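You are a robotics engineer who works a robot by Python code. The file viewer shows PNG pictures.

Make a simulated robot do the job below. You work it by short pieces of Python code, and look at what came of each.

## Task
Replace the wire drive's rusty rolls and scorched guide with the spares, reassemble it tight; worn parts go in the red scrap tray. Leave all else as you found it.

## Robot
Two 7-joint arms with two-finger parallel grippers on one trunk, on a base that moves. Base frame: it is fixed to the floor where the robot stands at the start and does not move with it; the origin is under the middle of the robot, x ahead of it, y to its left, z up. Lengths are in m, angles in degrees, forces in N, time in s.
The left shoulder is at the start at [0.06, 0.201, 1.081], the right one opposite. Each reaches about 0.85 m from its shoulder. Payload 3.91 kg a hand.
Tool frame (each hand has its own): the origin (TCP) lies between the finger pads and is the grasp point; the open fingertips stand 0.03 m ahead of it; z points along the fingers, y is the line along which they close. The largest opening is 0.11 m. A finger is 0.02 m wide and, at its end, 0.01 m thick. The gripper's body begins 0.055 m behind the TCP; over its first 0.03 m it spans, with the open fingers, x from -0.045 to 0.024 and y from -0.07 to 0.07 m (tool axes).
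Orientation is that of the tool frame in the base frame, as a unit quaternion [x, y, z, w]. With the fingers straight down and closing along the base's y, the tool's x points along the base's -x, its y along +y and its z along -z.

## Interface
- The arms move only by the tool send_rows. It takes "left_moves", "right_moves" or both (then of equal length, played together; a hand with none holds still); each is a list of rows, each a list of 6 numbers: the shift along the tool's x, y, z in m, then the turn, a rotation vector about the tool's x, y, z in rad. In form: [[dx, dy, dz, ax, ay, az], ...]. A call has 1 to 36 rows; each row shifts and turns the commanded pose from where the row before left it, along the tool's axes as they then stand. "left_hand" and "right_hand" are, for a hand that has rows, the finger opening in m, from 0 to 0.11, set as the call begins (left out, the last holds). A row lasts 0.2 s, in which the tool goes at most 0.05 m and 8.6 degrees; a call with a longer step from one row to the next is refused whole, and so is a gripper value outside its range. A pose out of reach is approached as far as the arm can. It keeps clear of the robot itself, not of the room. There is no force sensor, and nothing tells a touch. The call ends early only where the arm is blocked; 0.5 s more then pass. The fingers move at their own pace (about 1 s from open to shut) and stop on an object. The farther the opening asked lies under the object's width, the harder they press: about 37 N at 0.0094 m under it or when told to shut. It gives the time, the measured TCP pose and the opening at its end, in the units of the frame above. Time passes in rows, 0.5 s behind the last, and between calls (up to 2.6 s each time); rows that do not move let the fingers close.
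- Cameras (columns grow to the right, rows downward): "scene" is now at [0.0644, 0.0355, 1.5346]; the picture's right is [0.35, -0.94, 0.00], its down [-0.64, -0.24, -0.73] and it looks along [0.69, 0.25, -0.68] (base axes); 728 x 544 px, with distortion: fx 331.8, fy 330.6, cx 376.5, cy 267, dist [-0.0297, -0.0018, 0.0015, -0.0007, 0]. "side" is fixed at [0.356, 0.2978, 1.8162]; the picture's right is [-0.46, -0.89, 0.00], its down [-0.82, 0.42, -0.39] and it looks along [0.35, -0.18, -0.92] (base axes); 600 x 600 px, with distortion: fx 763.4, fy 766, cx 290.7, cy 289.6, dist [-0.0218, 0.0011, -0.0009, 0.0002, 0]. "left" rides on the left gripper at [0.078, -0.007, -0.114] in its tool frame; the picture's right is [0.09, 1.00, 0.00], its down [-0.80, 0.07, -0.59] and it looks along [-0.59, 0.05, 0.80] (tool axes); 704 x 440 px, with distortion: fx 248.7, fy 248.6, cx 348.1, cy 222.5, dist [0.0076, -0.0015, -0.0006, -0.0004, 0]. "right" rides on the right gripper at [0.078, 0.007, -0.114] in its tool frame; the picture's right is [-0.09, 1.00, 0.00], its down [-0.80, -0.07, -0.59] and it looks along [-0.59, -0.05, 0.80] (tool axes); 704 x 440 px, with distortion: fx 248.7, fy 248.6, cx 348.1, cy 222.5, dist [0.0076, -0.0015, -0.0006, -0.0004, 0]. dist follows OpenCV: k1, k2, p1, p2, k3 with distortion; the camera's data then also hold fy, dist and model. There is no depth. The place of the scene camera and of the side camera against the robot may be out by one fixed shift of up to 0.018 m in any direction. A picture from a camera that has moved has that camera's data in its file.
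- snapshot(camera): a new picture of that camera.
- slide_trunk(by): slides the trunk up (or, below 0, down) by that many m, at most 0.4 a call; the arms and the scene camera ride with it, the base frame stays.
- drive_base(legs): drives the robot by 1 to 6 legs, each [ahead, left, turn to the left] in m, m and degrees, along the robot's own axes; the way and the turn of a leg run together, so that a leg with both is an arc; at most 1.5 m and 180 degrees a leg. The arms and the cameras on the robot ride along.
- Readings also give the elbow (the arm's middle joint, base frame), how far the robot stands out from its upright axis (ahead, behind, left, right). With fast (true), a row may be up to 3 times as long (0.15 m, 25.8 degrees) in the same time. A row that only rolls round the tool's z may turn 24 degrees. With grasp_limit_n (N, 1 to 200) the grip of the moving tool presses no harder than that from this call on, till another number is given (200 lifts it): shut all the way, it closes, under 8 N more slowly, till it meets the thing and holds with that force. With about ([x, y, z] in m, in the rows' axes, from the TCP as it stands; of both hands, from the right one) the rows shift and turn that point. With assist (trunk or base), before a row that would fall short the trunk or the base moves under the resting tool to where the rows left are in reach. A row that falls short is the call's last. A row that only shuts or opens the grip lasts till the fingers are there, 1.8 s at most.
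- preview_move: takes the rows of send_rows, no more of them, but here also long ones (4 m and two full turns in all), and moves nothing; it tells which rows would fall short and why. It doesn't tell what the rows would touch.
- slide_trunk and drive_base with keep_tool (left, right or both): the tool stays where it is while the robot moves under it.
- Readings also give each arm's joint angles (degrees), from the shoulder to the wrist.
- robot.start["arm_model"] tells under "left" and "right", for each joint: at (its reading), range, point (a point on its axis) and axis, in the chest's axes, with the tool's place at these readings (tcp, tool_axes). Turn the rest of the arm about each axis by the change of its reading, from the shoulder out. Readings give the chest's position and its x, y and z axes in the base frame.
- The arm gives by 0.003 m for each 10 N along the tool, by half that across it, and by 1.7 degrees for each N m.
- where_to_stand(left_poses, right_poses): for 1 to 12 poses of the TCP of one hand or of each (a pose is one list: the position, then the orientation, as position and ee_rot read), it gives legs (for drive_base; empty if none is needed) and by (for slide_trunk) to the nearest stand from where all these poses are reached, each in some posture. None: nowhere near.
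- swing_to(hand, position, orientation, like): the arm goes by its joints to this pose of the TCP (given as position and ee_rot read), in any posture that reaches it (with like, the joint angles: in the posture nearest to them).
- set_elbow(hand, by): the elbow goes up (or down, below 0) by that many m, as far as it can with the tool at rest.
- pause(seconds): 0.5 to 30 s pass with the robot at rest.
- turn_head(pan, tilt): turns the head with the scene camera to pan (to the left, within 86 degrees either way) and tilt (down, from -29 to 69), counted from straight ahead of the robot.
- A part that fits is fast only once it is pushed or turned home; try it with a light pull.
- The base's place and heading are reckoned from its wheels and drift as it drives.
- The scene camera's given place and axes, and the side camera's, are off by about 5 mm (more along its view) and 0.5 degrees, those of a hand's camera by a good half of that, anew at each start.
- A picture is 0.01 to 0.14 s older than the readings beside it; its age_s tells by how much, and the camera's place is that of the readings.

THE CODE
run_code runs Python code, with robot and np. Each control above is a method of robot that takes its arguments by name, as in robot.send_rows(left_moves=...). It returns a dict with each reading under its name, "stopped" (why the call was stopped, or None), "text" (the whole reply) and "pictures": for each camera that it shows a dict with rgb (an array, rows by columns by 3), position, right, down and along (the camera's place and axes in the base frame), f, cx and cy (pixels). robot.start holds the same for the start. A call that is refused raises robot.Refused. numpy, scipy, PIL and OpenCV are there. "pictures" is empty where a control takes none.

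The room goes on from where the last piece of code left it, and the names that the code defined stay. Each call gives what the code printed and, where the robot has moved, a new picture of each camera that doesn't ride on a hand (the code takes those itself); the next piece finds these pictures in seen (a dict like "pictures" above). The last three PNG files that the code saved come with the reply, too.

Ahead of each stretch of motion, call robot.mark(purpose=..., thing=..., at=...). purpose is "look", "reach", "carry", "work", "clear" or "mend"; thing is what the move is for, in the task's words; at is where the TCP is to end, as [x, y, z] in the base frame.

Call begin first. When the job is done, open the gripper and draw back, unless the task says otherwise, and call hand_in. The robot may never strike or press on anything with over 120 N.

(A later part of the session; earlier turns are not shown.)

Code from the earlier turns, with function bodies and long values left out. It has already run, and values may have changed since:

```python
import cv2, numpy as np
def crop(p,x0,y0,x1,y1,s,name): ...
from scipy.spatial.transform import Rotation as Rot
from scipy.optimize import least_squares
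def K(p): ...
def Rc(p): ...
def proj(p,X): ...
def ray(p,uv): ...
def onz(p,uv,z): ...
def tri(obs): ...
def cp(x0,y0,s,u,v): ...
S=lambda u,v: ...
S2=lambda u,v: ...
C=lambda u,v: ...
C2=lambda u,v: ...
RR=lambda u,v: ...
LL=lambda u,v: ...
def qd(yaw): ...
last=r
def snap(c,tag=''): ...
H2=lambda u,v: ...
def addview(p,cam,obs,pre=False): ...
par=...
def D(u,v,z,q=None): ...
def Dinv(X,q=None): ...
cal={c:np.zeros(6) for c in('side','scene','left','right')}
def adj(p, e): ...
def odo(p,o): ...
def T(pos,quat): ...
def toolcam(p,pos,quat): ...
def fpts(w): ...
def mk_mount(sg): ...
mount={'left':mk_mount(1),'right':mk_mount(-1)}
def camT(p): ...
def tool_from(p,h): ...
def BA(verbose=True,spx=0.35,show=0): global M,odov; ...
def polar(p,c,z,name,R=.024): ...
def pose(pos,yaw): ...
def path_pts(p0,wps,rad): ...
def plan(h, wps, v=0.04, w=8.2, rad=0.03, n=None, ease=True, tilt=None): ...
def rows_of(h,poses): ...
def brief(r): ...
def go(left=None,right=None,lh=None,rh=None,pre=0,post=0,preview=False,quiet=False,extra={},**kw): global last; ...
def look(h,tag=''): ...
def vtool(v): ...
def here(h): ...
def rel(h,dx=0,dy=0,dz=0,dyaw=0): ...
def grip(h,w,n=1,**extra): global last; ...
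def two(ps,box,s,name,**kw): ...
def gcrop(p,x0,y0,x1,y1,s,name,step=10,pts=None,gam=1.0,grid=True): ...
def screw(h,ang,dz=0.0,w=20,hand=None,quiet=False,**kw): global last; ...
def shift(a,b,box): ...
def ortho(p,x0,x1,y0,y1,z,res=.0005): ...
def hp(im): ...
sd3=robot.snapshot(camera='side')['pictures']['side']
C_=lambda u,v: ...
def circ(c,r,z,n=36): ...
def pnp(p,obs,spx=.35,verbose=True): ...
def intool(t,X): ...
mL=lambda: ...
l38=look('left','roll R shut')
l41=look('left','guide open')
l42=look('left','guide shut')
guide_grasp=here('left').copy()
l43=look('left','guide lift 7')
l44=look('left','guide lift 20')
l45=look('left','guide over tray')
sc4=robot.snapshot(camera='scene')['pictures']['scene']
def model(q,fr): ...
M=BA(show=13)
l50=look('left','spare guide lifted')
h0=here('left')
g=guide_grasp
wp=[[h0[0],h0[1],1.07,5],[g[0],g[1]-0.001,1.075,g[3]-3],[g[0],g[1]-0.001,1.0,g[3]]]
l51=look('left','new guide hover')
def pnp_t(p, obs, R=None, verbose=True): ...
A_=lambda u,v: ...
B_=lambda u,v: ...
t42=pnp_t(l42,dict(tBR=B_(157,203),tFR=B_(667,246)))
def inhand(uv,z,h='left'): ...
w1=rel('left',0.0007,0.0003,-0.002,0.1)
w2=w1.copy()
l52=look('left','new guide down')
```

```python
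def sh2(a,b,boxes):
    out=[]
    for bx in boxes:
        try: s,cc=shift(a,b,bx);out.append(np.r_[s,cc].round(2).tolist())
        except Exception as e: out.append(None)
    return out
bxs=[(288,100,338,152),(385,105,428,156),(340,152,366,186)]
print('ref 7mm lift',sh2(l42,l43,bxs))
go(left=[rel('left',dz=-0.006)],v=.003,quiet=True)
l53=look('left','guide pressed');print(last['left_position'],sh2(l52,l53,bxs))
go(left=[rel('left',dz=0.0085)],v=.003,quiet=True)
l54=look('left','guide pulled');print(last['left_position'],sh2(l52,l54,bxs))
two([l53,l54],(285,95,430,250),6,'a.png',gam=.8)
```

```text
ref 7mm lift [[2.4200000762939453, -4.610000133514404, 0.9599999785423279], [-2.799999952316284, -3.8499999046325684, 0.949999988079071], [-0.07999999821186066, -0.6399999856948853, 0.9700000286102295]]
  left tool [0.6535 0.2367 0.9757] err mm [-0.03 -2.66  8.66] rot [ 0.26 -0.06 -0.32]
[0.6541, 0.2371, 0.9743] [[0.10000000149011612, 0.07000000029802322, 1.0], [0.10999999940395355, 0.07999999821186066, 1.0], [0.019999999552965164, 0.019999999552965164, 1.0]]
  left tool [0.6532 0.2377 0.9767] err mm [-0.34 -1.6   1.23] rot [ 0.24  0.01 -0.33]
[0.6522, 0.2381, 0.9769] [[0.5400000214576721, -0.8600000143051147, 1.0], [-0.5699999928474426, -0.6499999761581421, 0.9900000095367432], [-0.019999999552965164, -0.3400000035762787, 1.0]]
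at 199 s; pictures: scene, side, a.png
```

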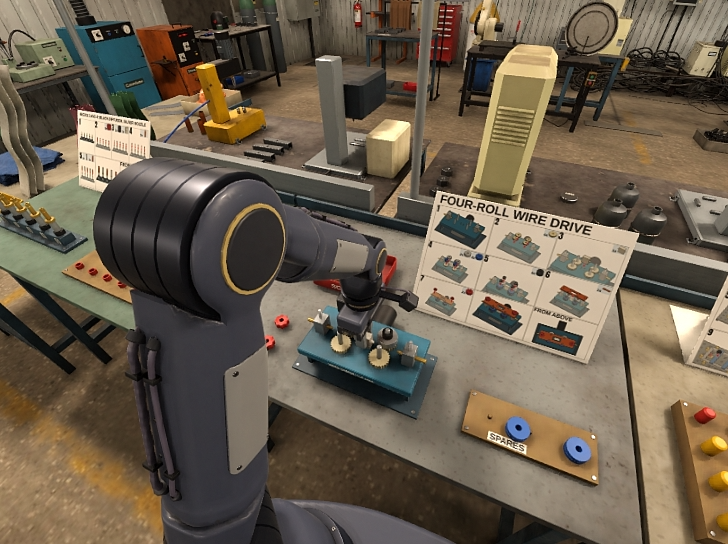

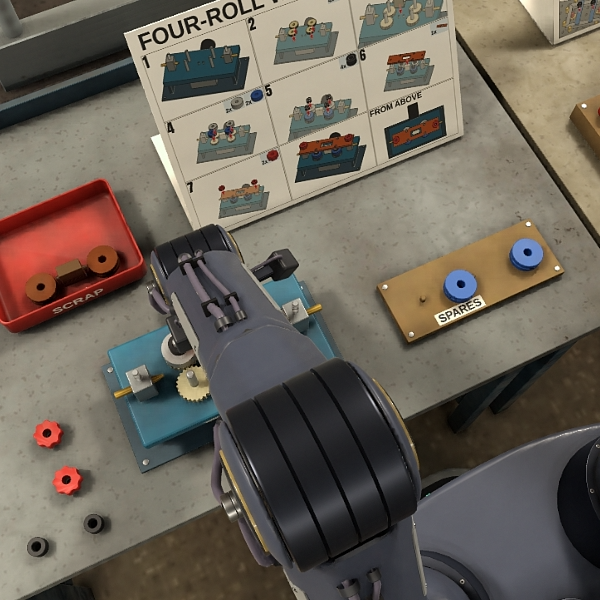

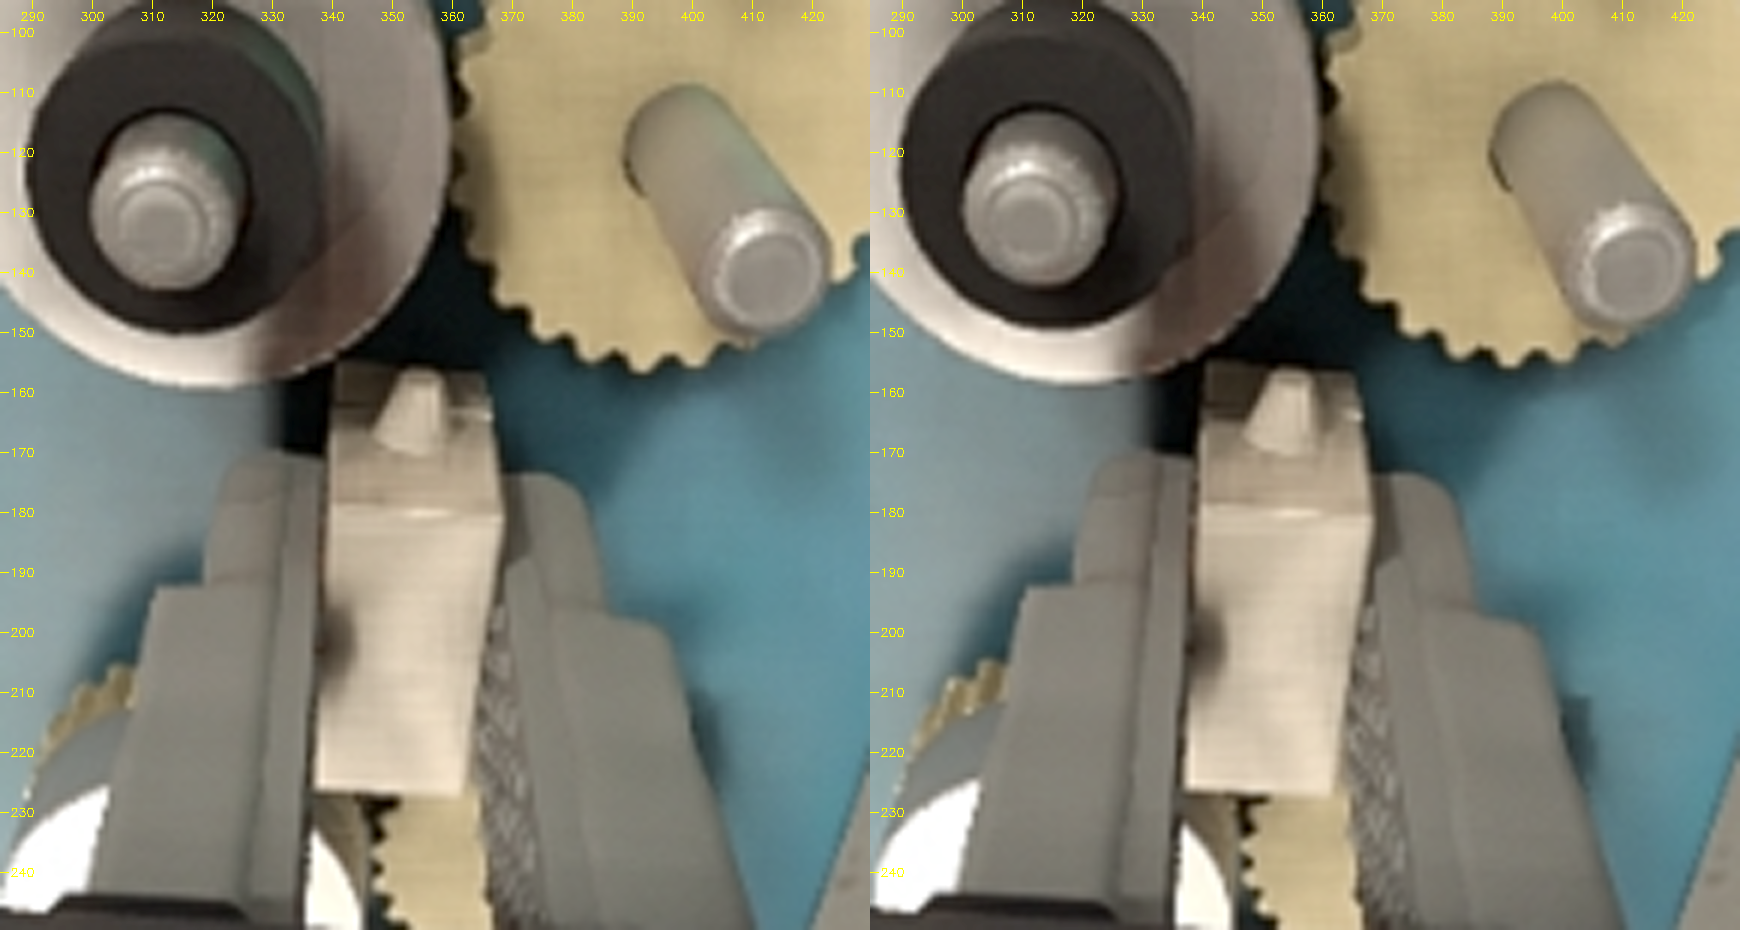

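```python
print('l42->l53',sh2(l42,l53,bxs[:2]+[(300,20,420,60)]))
print('l42->l43',sh2(l42,l43,bxs[:2]+[(300,20,420,60)]))
print('l42->l54',sh2(l42,l54,bxs[:2]+[(300,20,420,60)]))
def prof(p,u0,u1,v0,v1,ch=None):
    im=p['rgb'].astype(float);g=im.mean(2) if ch is None else im[...,ch]
    return g[v0:v1,u0:u1].mean(1).round(0)
for nm,p in(('old l42',l42),('old l45',l45),('new l50',l50),('new l51',l51),('new l53',l53),('new l54',l54)):
    print(nm,'far',prof(p,341,346,221,231),'near',prof(p,358,364,175,185),'step',prof(p,342,346,157,166))
two([l42,l53],(200,0,520,260),3,'a.png',gam=.8)
gcrop(l44,330,135,376,175,20,'b.png',gam=.5,step=5)
gcrop(sc4,350,330,376,352,36,'c.png',gam=.8,step=5)
```

```text
l42->l53 [[0.23999999463558197, 1.25, 1.0], [0.14000000059604645, 0.8399999737739563, 0.9900000095367432], [0.07999999821186066, 1.159999966621399, 1.0]]
l42->l43 [[2.4200000762939453, -4.610000133514404, 0.9599999785423279], [-2.799999952316284, -3.8499999046325684, 0.949999988079071], [-1.149999976158142, -0.20999999344348907, 0.9900000095367432]]
l42->l54 [[0.6299999952316284, 0.3100000023841858, 0.9900000095367432], [-0.5400000214576721, 0.15000000596046448, 0.9900000095367432], [-0.18000000715255737, 1.090000033378601, 1.0]]
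old l42 far [86. 87. 88. 88. 81. 46. 45. 52. 60. 63.] near [38. 38. 38. 37. 47. 57. 54. 56. 58. 58.] step [ 4.  5.  6.  6. 14.  6.  6.  7. 10.]
old l45 far [ 97.  97.  97.  97.  90. 101. 117. 114. 109. 103.] near [49. 49. 49. 48. 62. 62. 51. 53. 52. 47.] step [47. 48. 48. 49. 79. 50. 48. 47. 47.]
new l50 far [213. 217. 221. 228. 232. 206. 136. 126. 130. 135.] near [103. 106. 105. 104. 105. 112. 119. 127. 121. 110.] step [98. 96. 97. 97. 94. 87. 93. 87. 85.]
new l51 far [192. 198. 198. 197. 208. 173. 102.  99. 103. 117.] near [158. 162. 169. 168. 175. 192. 187. 189. 198. 195.] step [ 42.  52.  84.  97. 100. 142. 115. 120. 124.]
new l53 far [194. 198. 198. 197. 209. 164.  66.  56.  68.  67.] near [149. 152. 158. 156. 159. 174. 172. 179. 190. 190.] step [27. 27. 28. 30. 32. 22. 38. 39. 46.]
new l54 far [192. 196. 197. 196. 207. 165.  72.  71.  81.  76.] near [148. 150. 156. 154. 158. 173. 178. 185. 195. 192.] step [27. 27. 29. 30. 31. 25. 36. 37. 70.]
at 199 s; pictures: a.png, b.png, c.png
```

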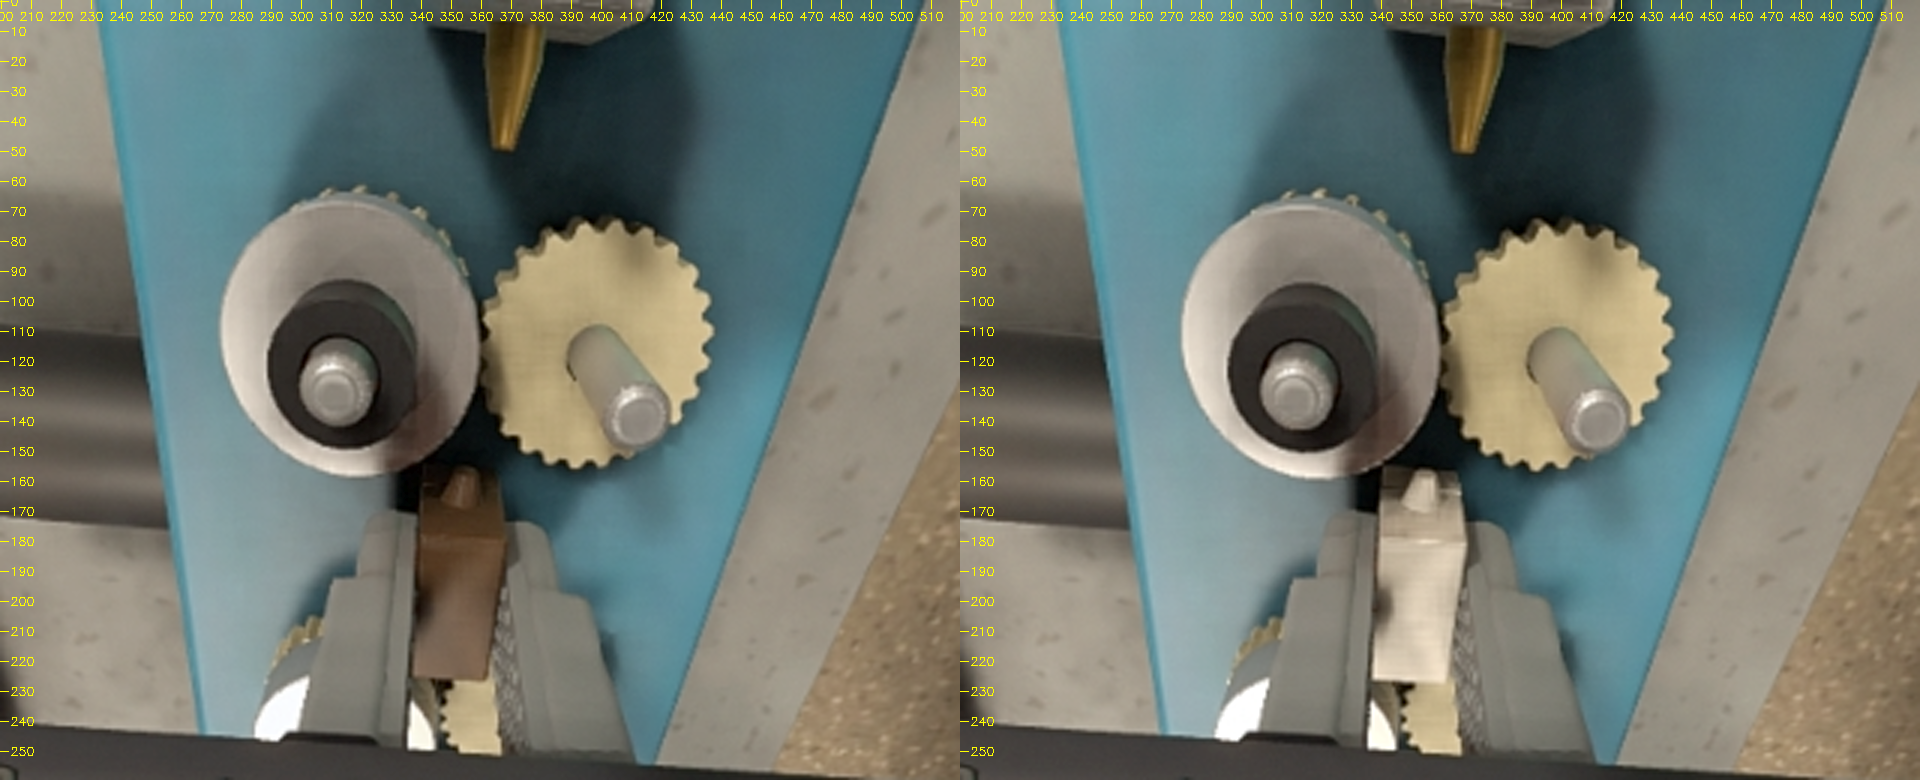

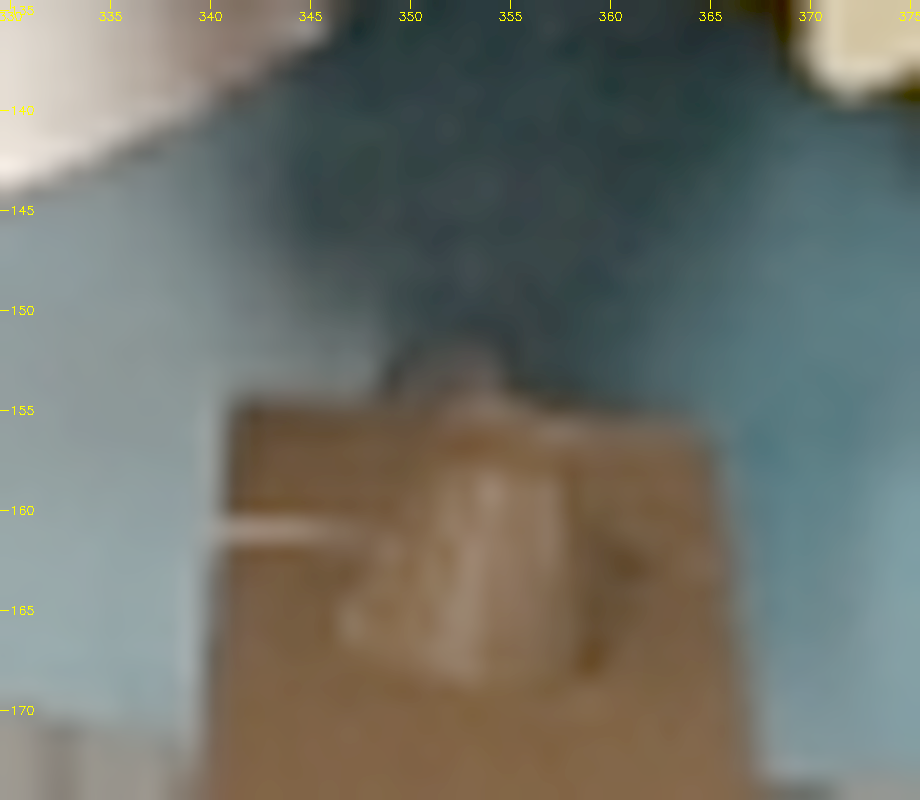

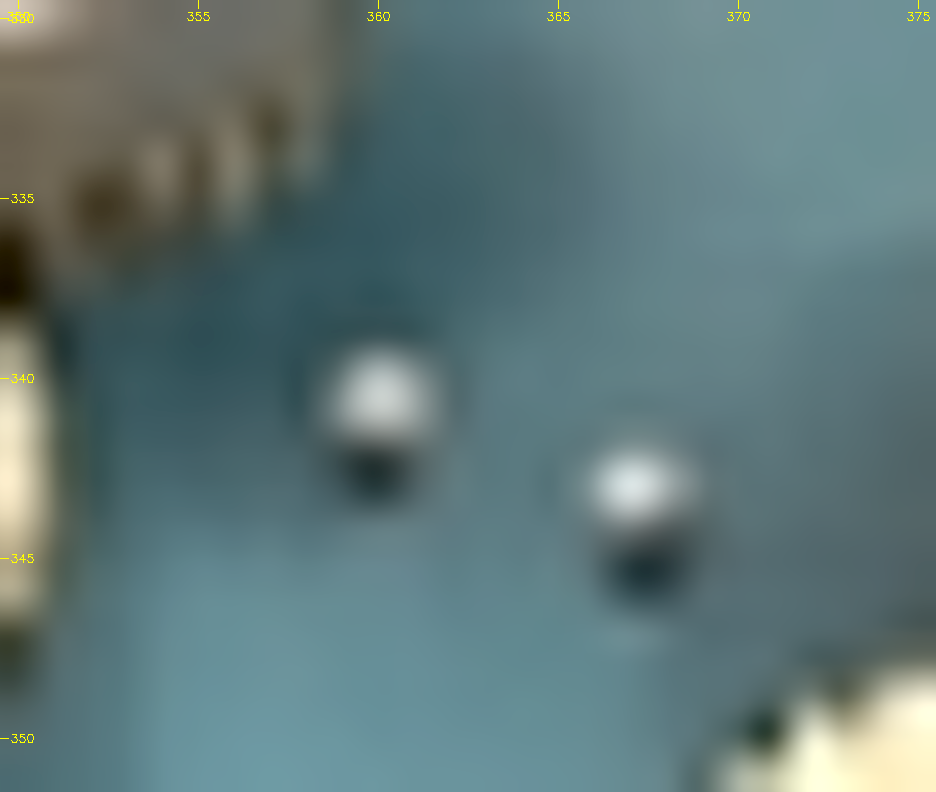

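```python
print('old guide, open->shut',sh2(l41,l42,bxs[:2]+[(300,20,420,60),(345,153,362,172)]))
w=here('left');seat=w.copy();seat[2]=0.9745
up=seat.copy();up[2]=0.9845;dn=seat.copy();dn[2]=0.961
go(left=[up],v=.005,quiet=True)
go(left=[dn],v=.004,quiet=True)
l55=look('left','guide pressed hard');print(last['left_position'],sh2(l53,l55,bxs+[(300,20,420,60)]))
pull=seat.copy();pull[2]=0.9755
go(left=[pull],v=.003,quiet=True)
l56=look('left','guide pulled 2');print(last['left_position'],sh2(l53,l56,bxs+[(300,20,420,60)]))
two([l55,l56],(285,95,430,250),6,'a.png',gam=.8)
```

```text
old guide, open->shut [[-0.8799999952316284, 0.46000000834465027, 0.9599999785423279], [-0.3400000035762787, 0.5600000023841858, 0.9800000190734863], [-0.550000011920929, 0.6800000071525574, 1.0], [-0.8199999928474426, 0.800000011920929, 1.0]]
  left tool [0.6534 0.2375 0.9753] err mm [-0.2  -1.85 14.29] rot [ 0.22 -0.18 -0.32]
[0.6537, 0.2375, 0.975] [[-0.699999988079071, 0.15000000596046448, 1.0], [-0.5699999928474426, 0.3100000023841858, 0.9900000095367432], [-0.009999999776482582, -0.07000000029802322, 1.0], [-0.46000000834465027, 0.10999999940395355, 1.0]]
  left tool [0.6534 0.237  0.9758] err mm [-0.17 -2.28  0.31] rot [ 0.15  0.06 -0.25]
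[0.6541, 0.2374, 0.9751] [[0.1599999964237213, 0.33000001311302185, 1.0], [-0.03999999910593033, 0.23000000417232513, 0.9900000095367432], [0.03999999910593033, 0.029999999329447746, 1.0], [0.009999999776482582, 0.23000000417232513, 1.0]]
at 204 s; pictures: scene, side, a.png
```

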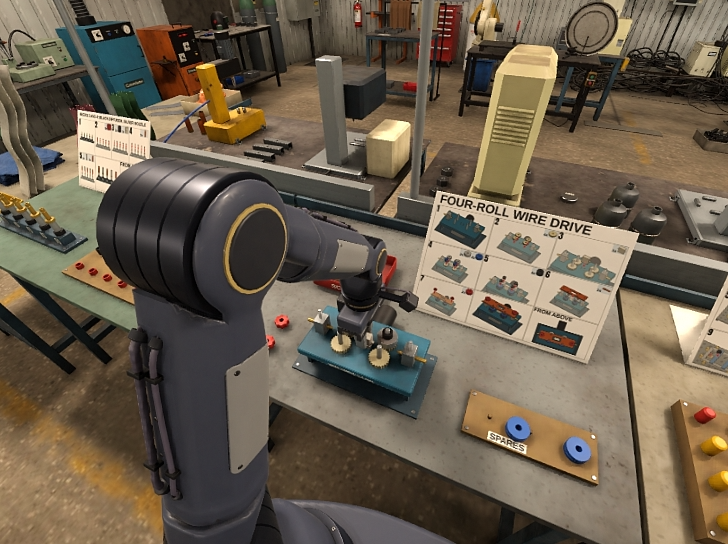

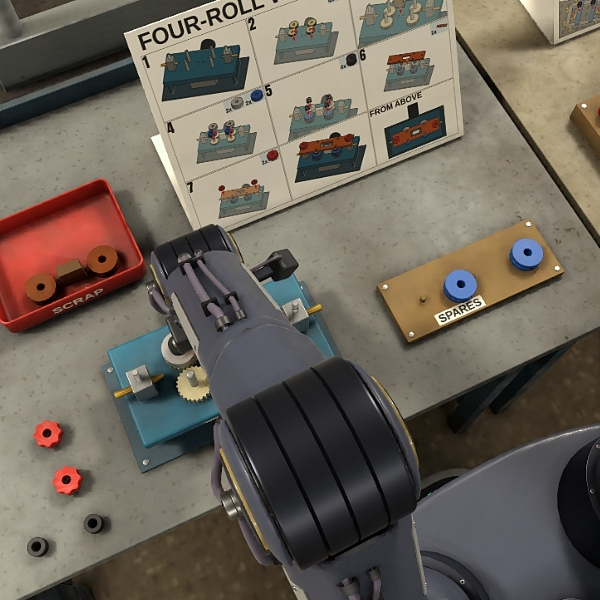

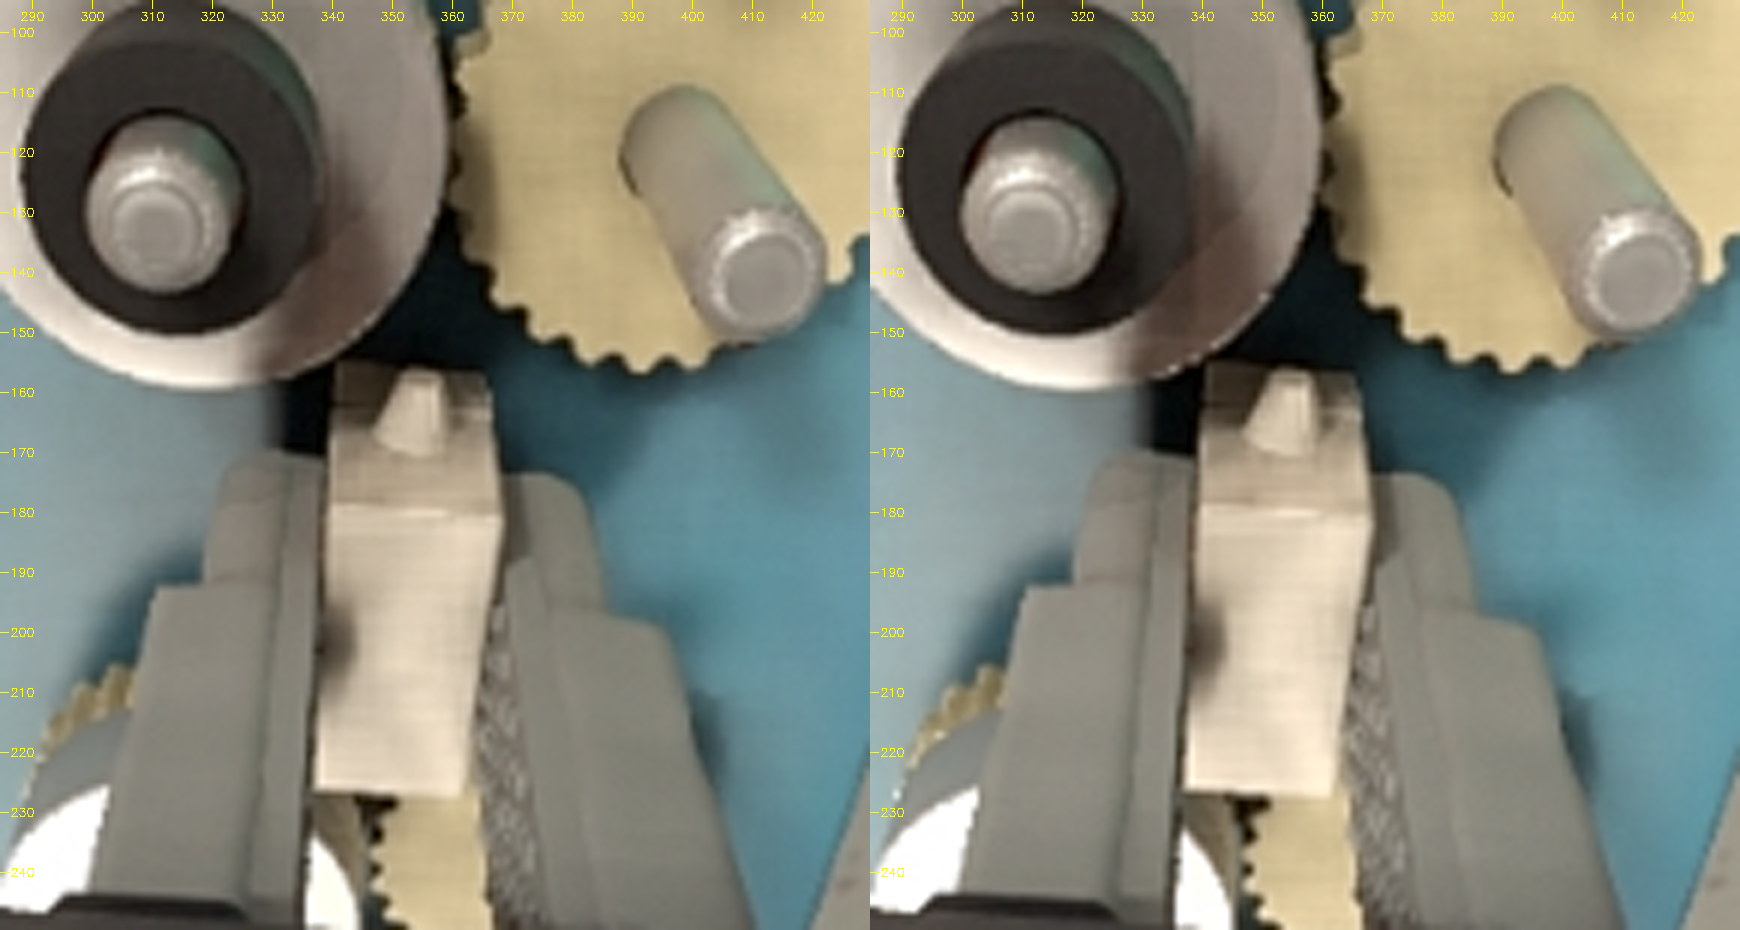

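```python
l57=look('left','guide pulled 2, at rest');print(sh2(l55,l57,bxs+[(300,20,420,60)]))
def dz_ecc(a,b):
    s=sh2(a,b,bxs[:2]);return round((s[0][0]-s[1][0])/5.22*7,2)
print('height vs old seated',[(n,dz_ecc(l42,p)) for n,p in(('l52',l52),('l53',l53),('l54',l54),('l55',l55),('l56',l56),('l57',l57))])
print('cmd vs old',[(round((p['cmd'][2,3]-l42['cmd'][2,3])*1000,2)) for p in(l52,l53,l54,l55,l56,l57)])
```

```text
left tool [0.6534 0.237  0.9758] err mm [-0.17 -2.28  0.31] rot [ 0.15  0.06 -0.25]
[[0.8700000047683716, 0.18000000715255737, 1.0], [0.5199999809265137, -0.07000000029802322, 0.9900000095367432], [0.029999999329447746, 0.10000000149011612, 1.0], [0.46000000834465027, 0.10999999940395355, 1.0]]
height vs old seated [('l52', 0.09), ('l53', 0.13), ('l54', 1.57), ('l55', -0.12), ('l56', 0.36), ('l57', 0.39)]
cmd vs old [np.float64(-1.5), np.float64(-7.5), np.float64(1.0), np.float64(-13.5), np.float64(1.0), np.float64(1.0)]
at 204 s; pictures: none, as the robot has not moved
```

```python
go(left=[rel('left',dz=0.0011)],v=.001,quiet=True)
l58=look('left','guide pulled 3');print(last['left_position'],sh2(l53,l58,bxs+[(300,20,420,60)]),dz_ecc(l42,l58))
```

```text
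left tool [0.6528 0.2368 0.9774] err mm [-0.76 -2.49  0.8 ] rot [ 0.15 -0.02 -0.36]
[0.6535, 0.2386, 0.9776] [[0.800000011920929, -1.9600000381469727, 1.0], [-0.49000000953674316, -1.6200000047683716, 0.9900000095367432], [-0.1599999964237213, -0.47999998927116394, 1.0], [-0.10999999940395355, -1.0, 1.0]] 1.85
at 205 s; pictures: scene, side
```

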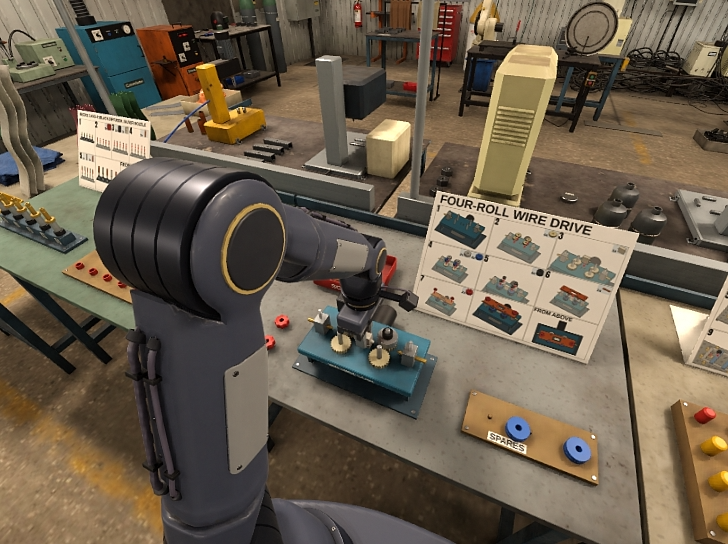

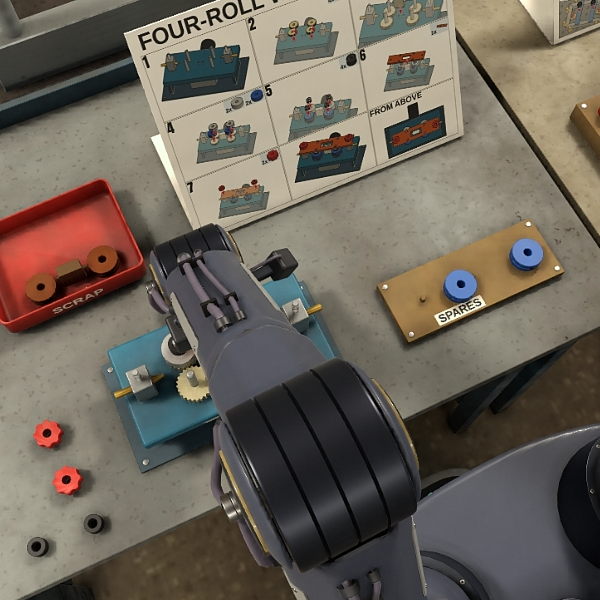

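```python
up=seat.copy();up[2]=0.987;dn=seat.copy();dn[2]=0.961
go(left=[up],v=.006,quiet=True)
go(left=[dn],v=.004,quiet=True)
l59=look('left','guide pressed 3');print(last['left_position'],sh2(l53,l59,bxs+[(300,20,420,60)]),dz_ecc(l42,l59))
ez=seat.copy();ez[2]=0.9735
go(left=[ez],v=.004,quiet=True)
l60=look('left','guide eased');print(last['left_position'],sh2(l53,l60,bxs+[(300,20,420,60)]),dz_ecc(l42,l60))
robot.mark(purpose="clear",thing="spare guide, seated in the wire drive",at=[seat[0],seat[1],1.05])
grip('left',0.032)
l61=look('left','guide released');print(sh2(l60,l61,bxs[:2]+[(300,20,420,60),(345,153,362,172)]))
two([l41,l61],(285,95,430,250),6,'a.png',gam=.8)
```

```text
left tool [0.6543 0.2396 0.9761] err mm [ 0.75  0.24 15.14] rot [ 0.27 -0.36 -0.31]
[0.6521, 0.2378, 0.975] [[-0.3100000023841858, -0.5, 1.0], [0.029999999329447746, -0.17000000178813934, 1.0], [-0.05000000074505806, -0.07000000029802322, 1.0], [0.0, -0.6800000071525574, 1.0]] -0.32
  left tool [0.6524 0.2375 0.9761] err mm [-1.11 -1.78  2.61] rot [ 0.15 -0.02 -0.25]
[0.6523, 0.2377, 0.9751] [[0.1899999976158142, -0.20999999344348907, 1.0], [0.25999999046325684, -0.17000000178813934, 1.0], [-0.009999999776482582, -0.019999999552965164, 1.0], [0.33000001311302185, -0.3400000035762787, 1.0]] 0.05
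t 209.4 stopped None
  left [0.6537, 0.2383, 0.9735] cmd [0.6536 0.2393 0.9735] yaw 87.6 open 0.0328 j [-36.2, 30.8, -39.6, 107.7, -1.7, 47.9, 89.1]
  right [0.5579, -0.4223, 1.0887] cmd [ 0.56 -0.42  1.09] yaw 87.7 open 0.0589 j [12.6, 2.5, -20.0, 96.5, -16.9, 70.9, -115.9]
  left tool [0.6529 0.2372 0.9743] err mm [-0.68 -2.17  0.83] rot [ 0.16  0.12 -0.25]
[[-0.47999998927116394, 1.5299999713897705, 0.9700000286102295], [0.5400000214576721, 1.2000000476837158, 0.9700000286102295], [0.15000000596046448, 0.4300000071525574, 1.0], [0.20999999344348907, 1.2100000381469727, 1.0]]
at 209 s; pictures: scene, side, a.png
```

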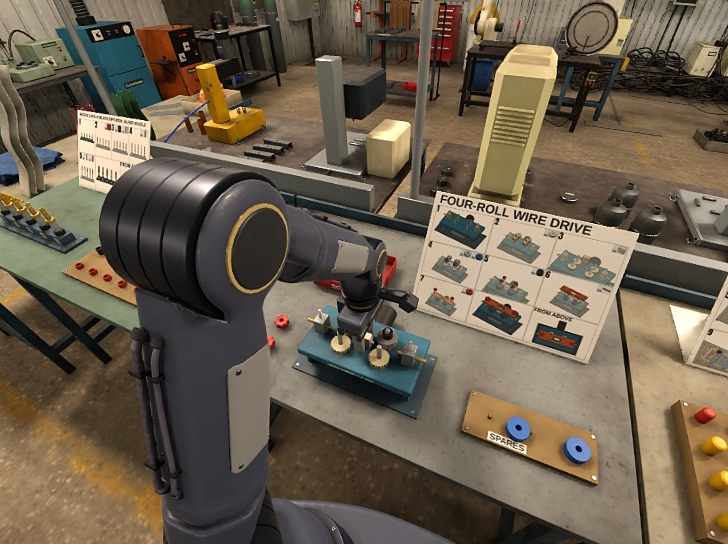

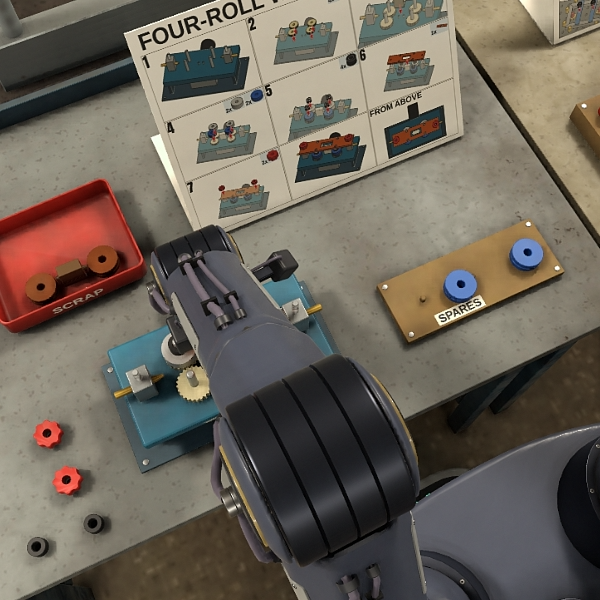

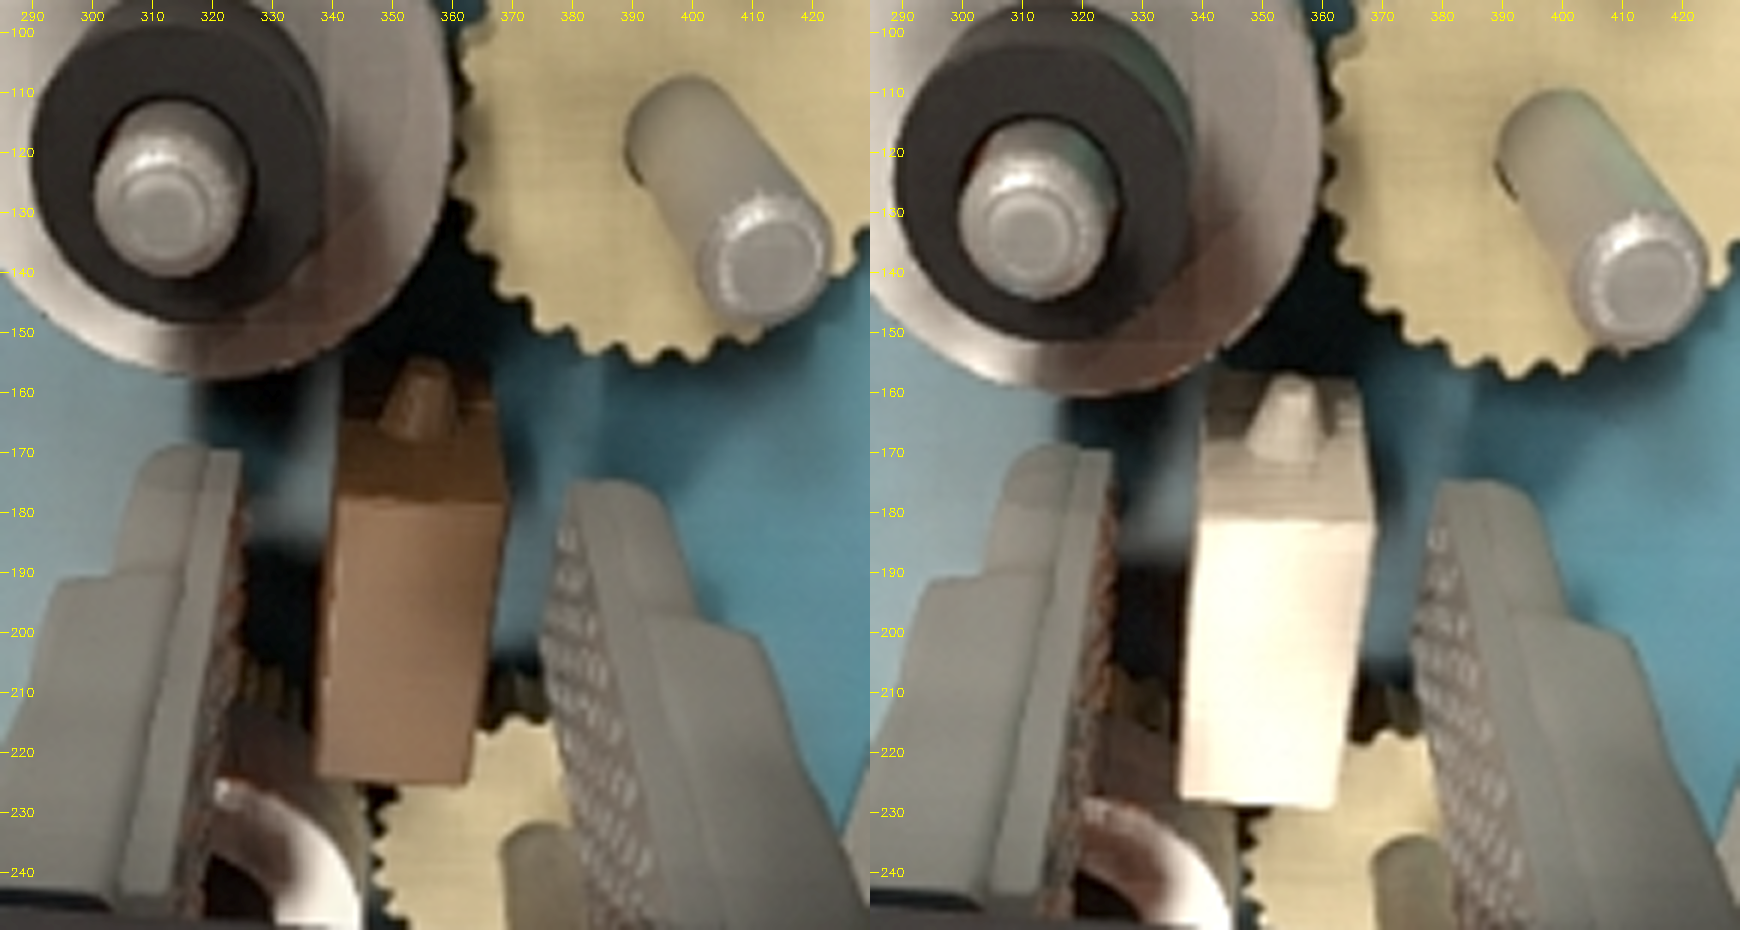

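```python
h0=here('left');cA=M['rollA'][:2]+[0,0.0018]
go(left=[[h0[0],h0[1],1.0,h0[3]]],v=.03,ease=False,quiet=True) if False else None
wp=[[h0[0],h0[1],1.02,h0[3]],[h0[0]-.003,h0[1]-0.02,1.07,70],[cA[0],cA[1],1.05,-30],[cA[0],cA[1],0.935,-40]]
robot.mark(purpose="reach",thing="first spare roll",at=[cA[0],cA[1],0.9025])
r=go(left=wp[:2],rad=[.015],ease=False,quiet=True)
r=go(left=wp[2:],rad=[.06],lh=0.054)
l62=look('left','hover roll A')
gcrop(l62,200,40,520,270,5,'a.png',pts=proj(l62['pc'],list(M.values())),gam=1)
sd6=robot.snapshot(camera='side')['pictures']['side']
two([sd3,sd6],(185,320,255,385),12,'b.png')
```

```text
t 214.3 stopped None
  left [0.6125, -0.0871, 0.9345] cmd [ 0.6127 -0.0857  0.935 ] yaw -40.0 open 0.0543 j [-47.5, 55.0, -3.7, 88.3, -14.3, 51.7, 15.2]
  right [0.5579, -0.4225, 1.0883] cmd [ 0.56 -0.42  1.09] yaw 87.7 open 0.0589 j [12.5, 2.4, -19.9, 96.6, -17.0, 70.9, -115.8]
  left tool [ 0.6125 -0.0866  0.935 ] err mm [-0.15 -0.97 -0.01] rot [ 0.08 -0.22  0.07]
at 214 s; pictures: scene, side, a.png, b.png
```

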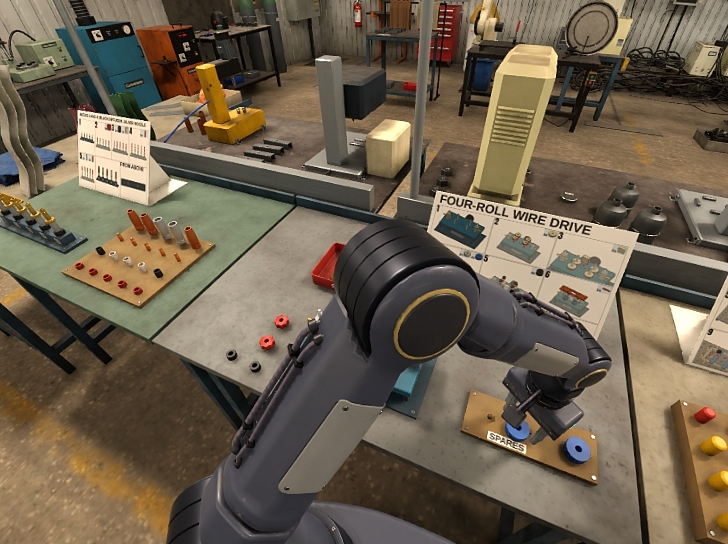

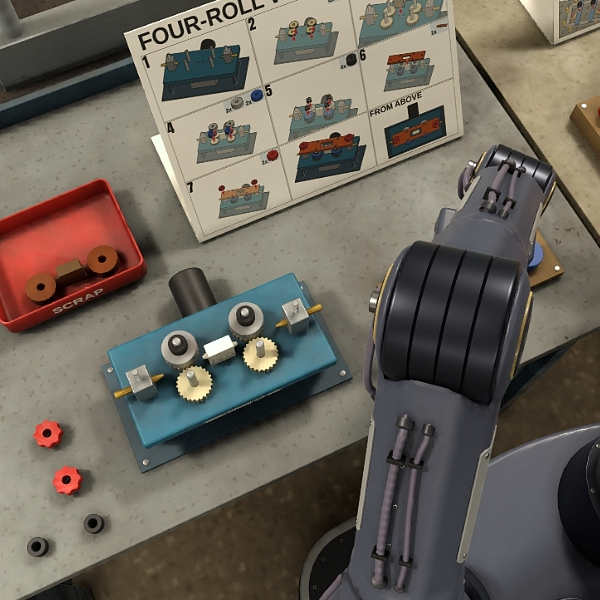

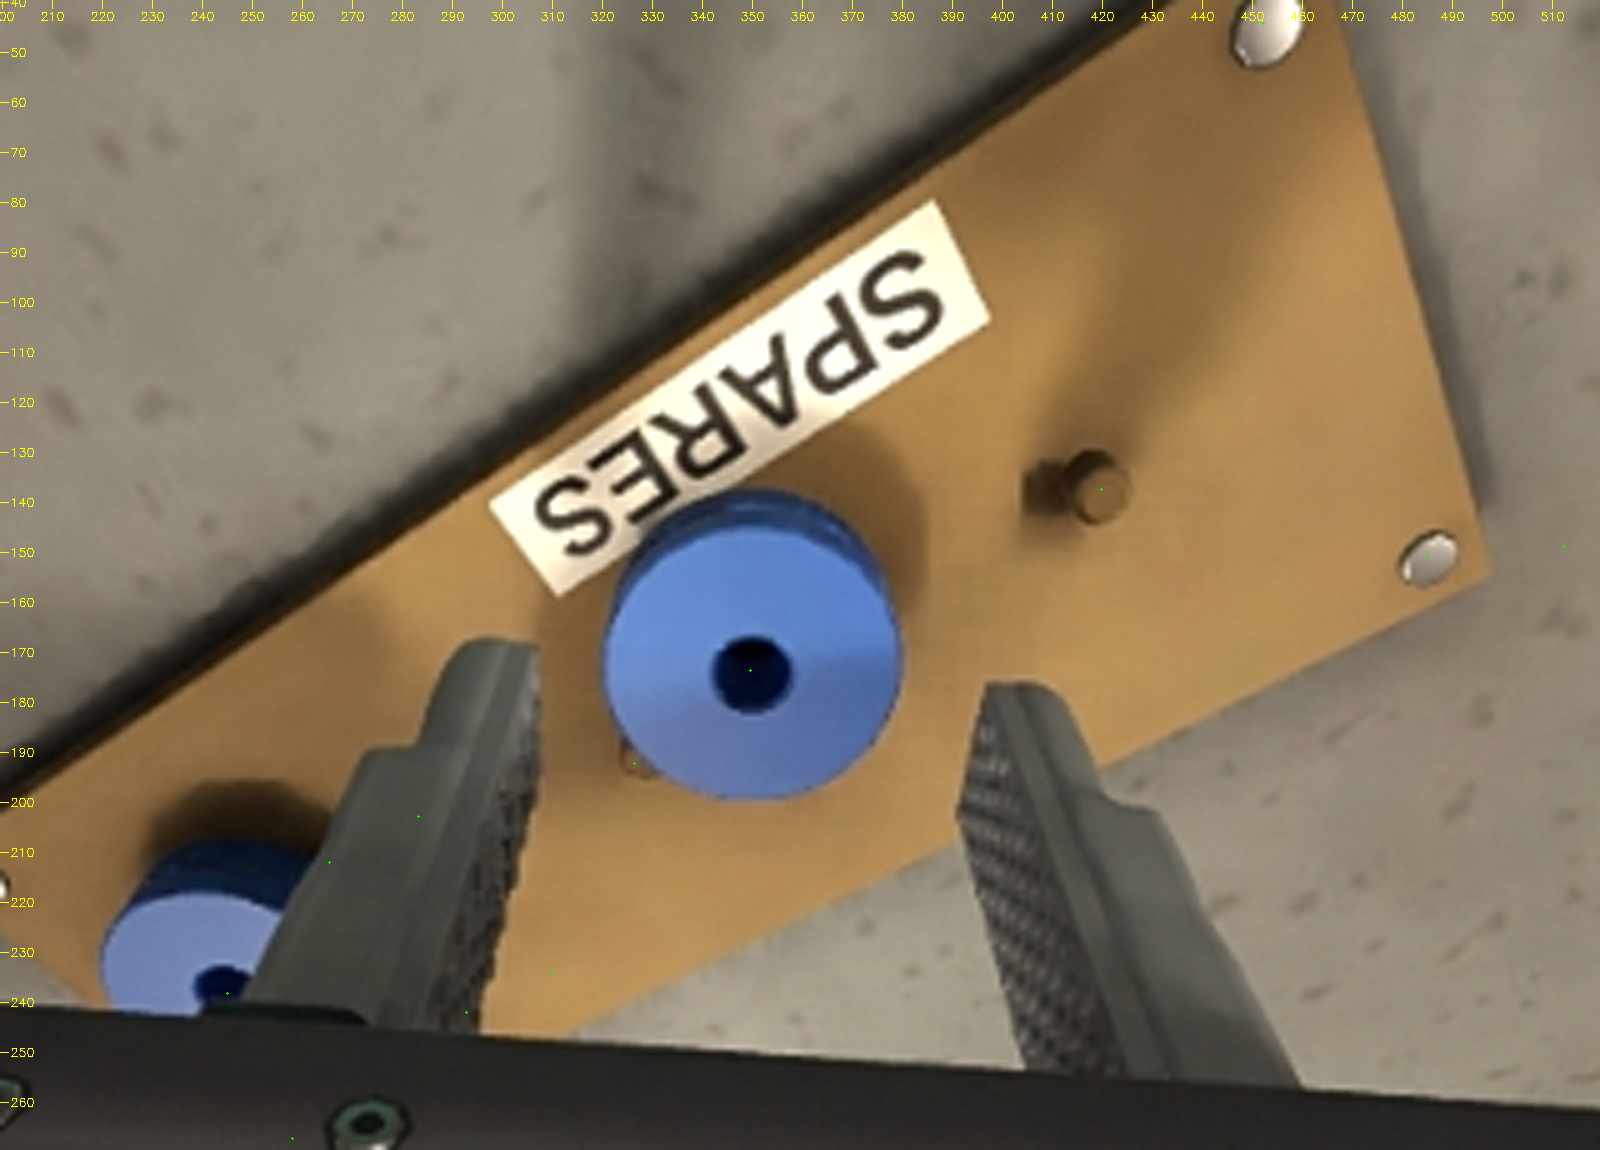

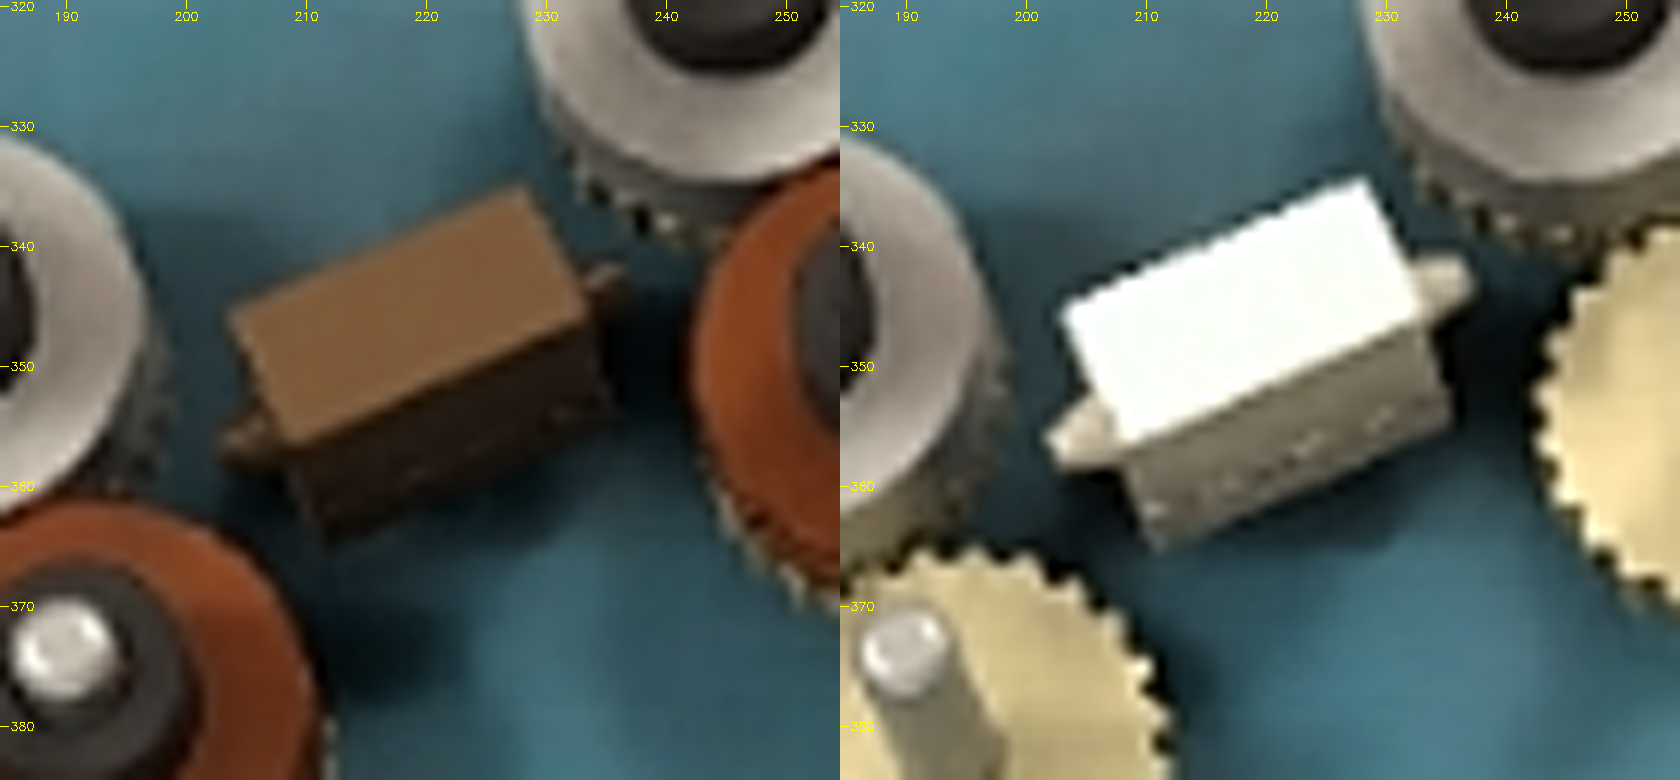

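```python
A_=lambda u,v:cp(200,40,5,u,v)
o=dict(rollA=A_(752,675),peg1=A_(1101,494),spBL=A_(1429,558))
addview(l62,'left',o)
t=pnp(l62,o)
print(intool(t,M['rollA']))
d=M['rollA']-t[:3,3]
w=rel('left',d[0],d[1]);w[2]=0.903;print(w)
go(left=[w],v=.012,quiet=True)
l63=look('left','roll A open')
grip('left',0.0)
l64=look('left','roll A shut')
two([l63,l64,l38],(300,135,405,240),5,'a.png',gam=.8)
```

```text
pnp rms 0.17 tool [ 0.6121 -0.0865  0.9346] -cmd mm [-0.6  -0.83 -0.42] rot [ 0.09 -0.2   0.02]
[-0.001  -0.0005  0.0493]
[  0.6133  -0.0866   0.903  -40.    ]
  left tool [ 0.6124 -0.0878  0.9015] err mm [-0.85 -1.14 -1.53] rot [ 0.17 -0.18  0.05]
t 216.8 stopped None
  left [0.6128, -0.0875, 0.9022] cmd [ 0.6133 -0.0866  0.903 ] yaw -40.0 open 0.0412 j [-46.8, 58.7, -4.1, 88.6, -14.7, 48.0, 15.5]
  right [0.558, -0.4226, 1.0882] cmd [ 0.56 -0.42  1.09] yaw 87.7 open 0.0589 j [12.5, 2.4, -19.9, 96.6, -17.0, 70.9, -115.8]
  left tool [ 0.6123 -0.0878  0.9027] err mm [-0.92 -1.18 -0.26] rot [0.31 0.1  0.04]
at 217 s; pictures: scene, side, a.png
```

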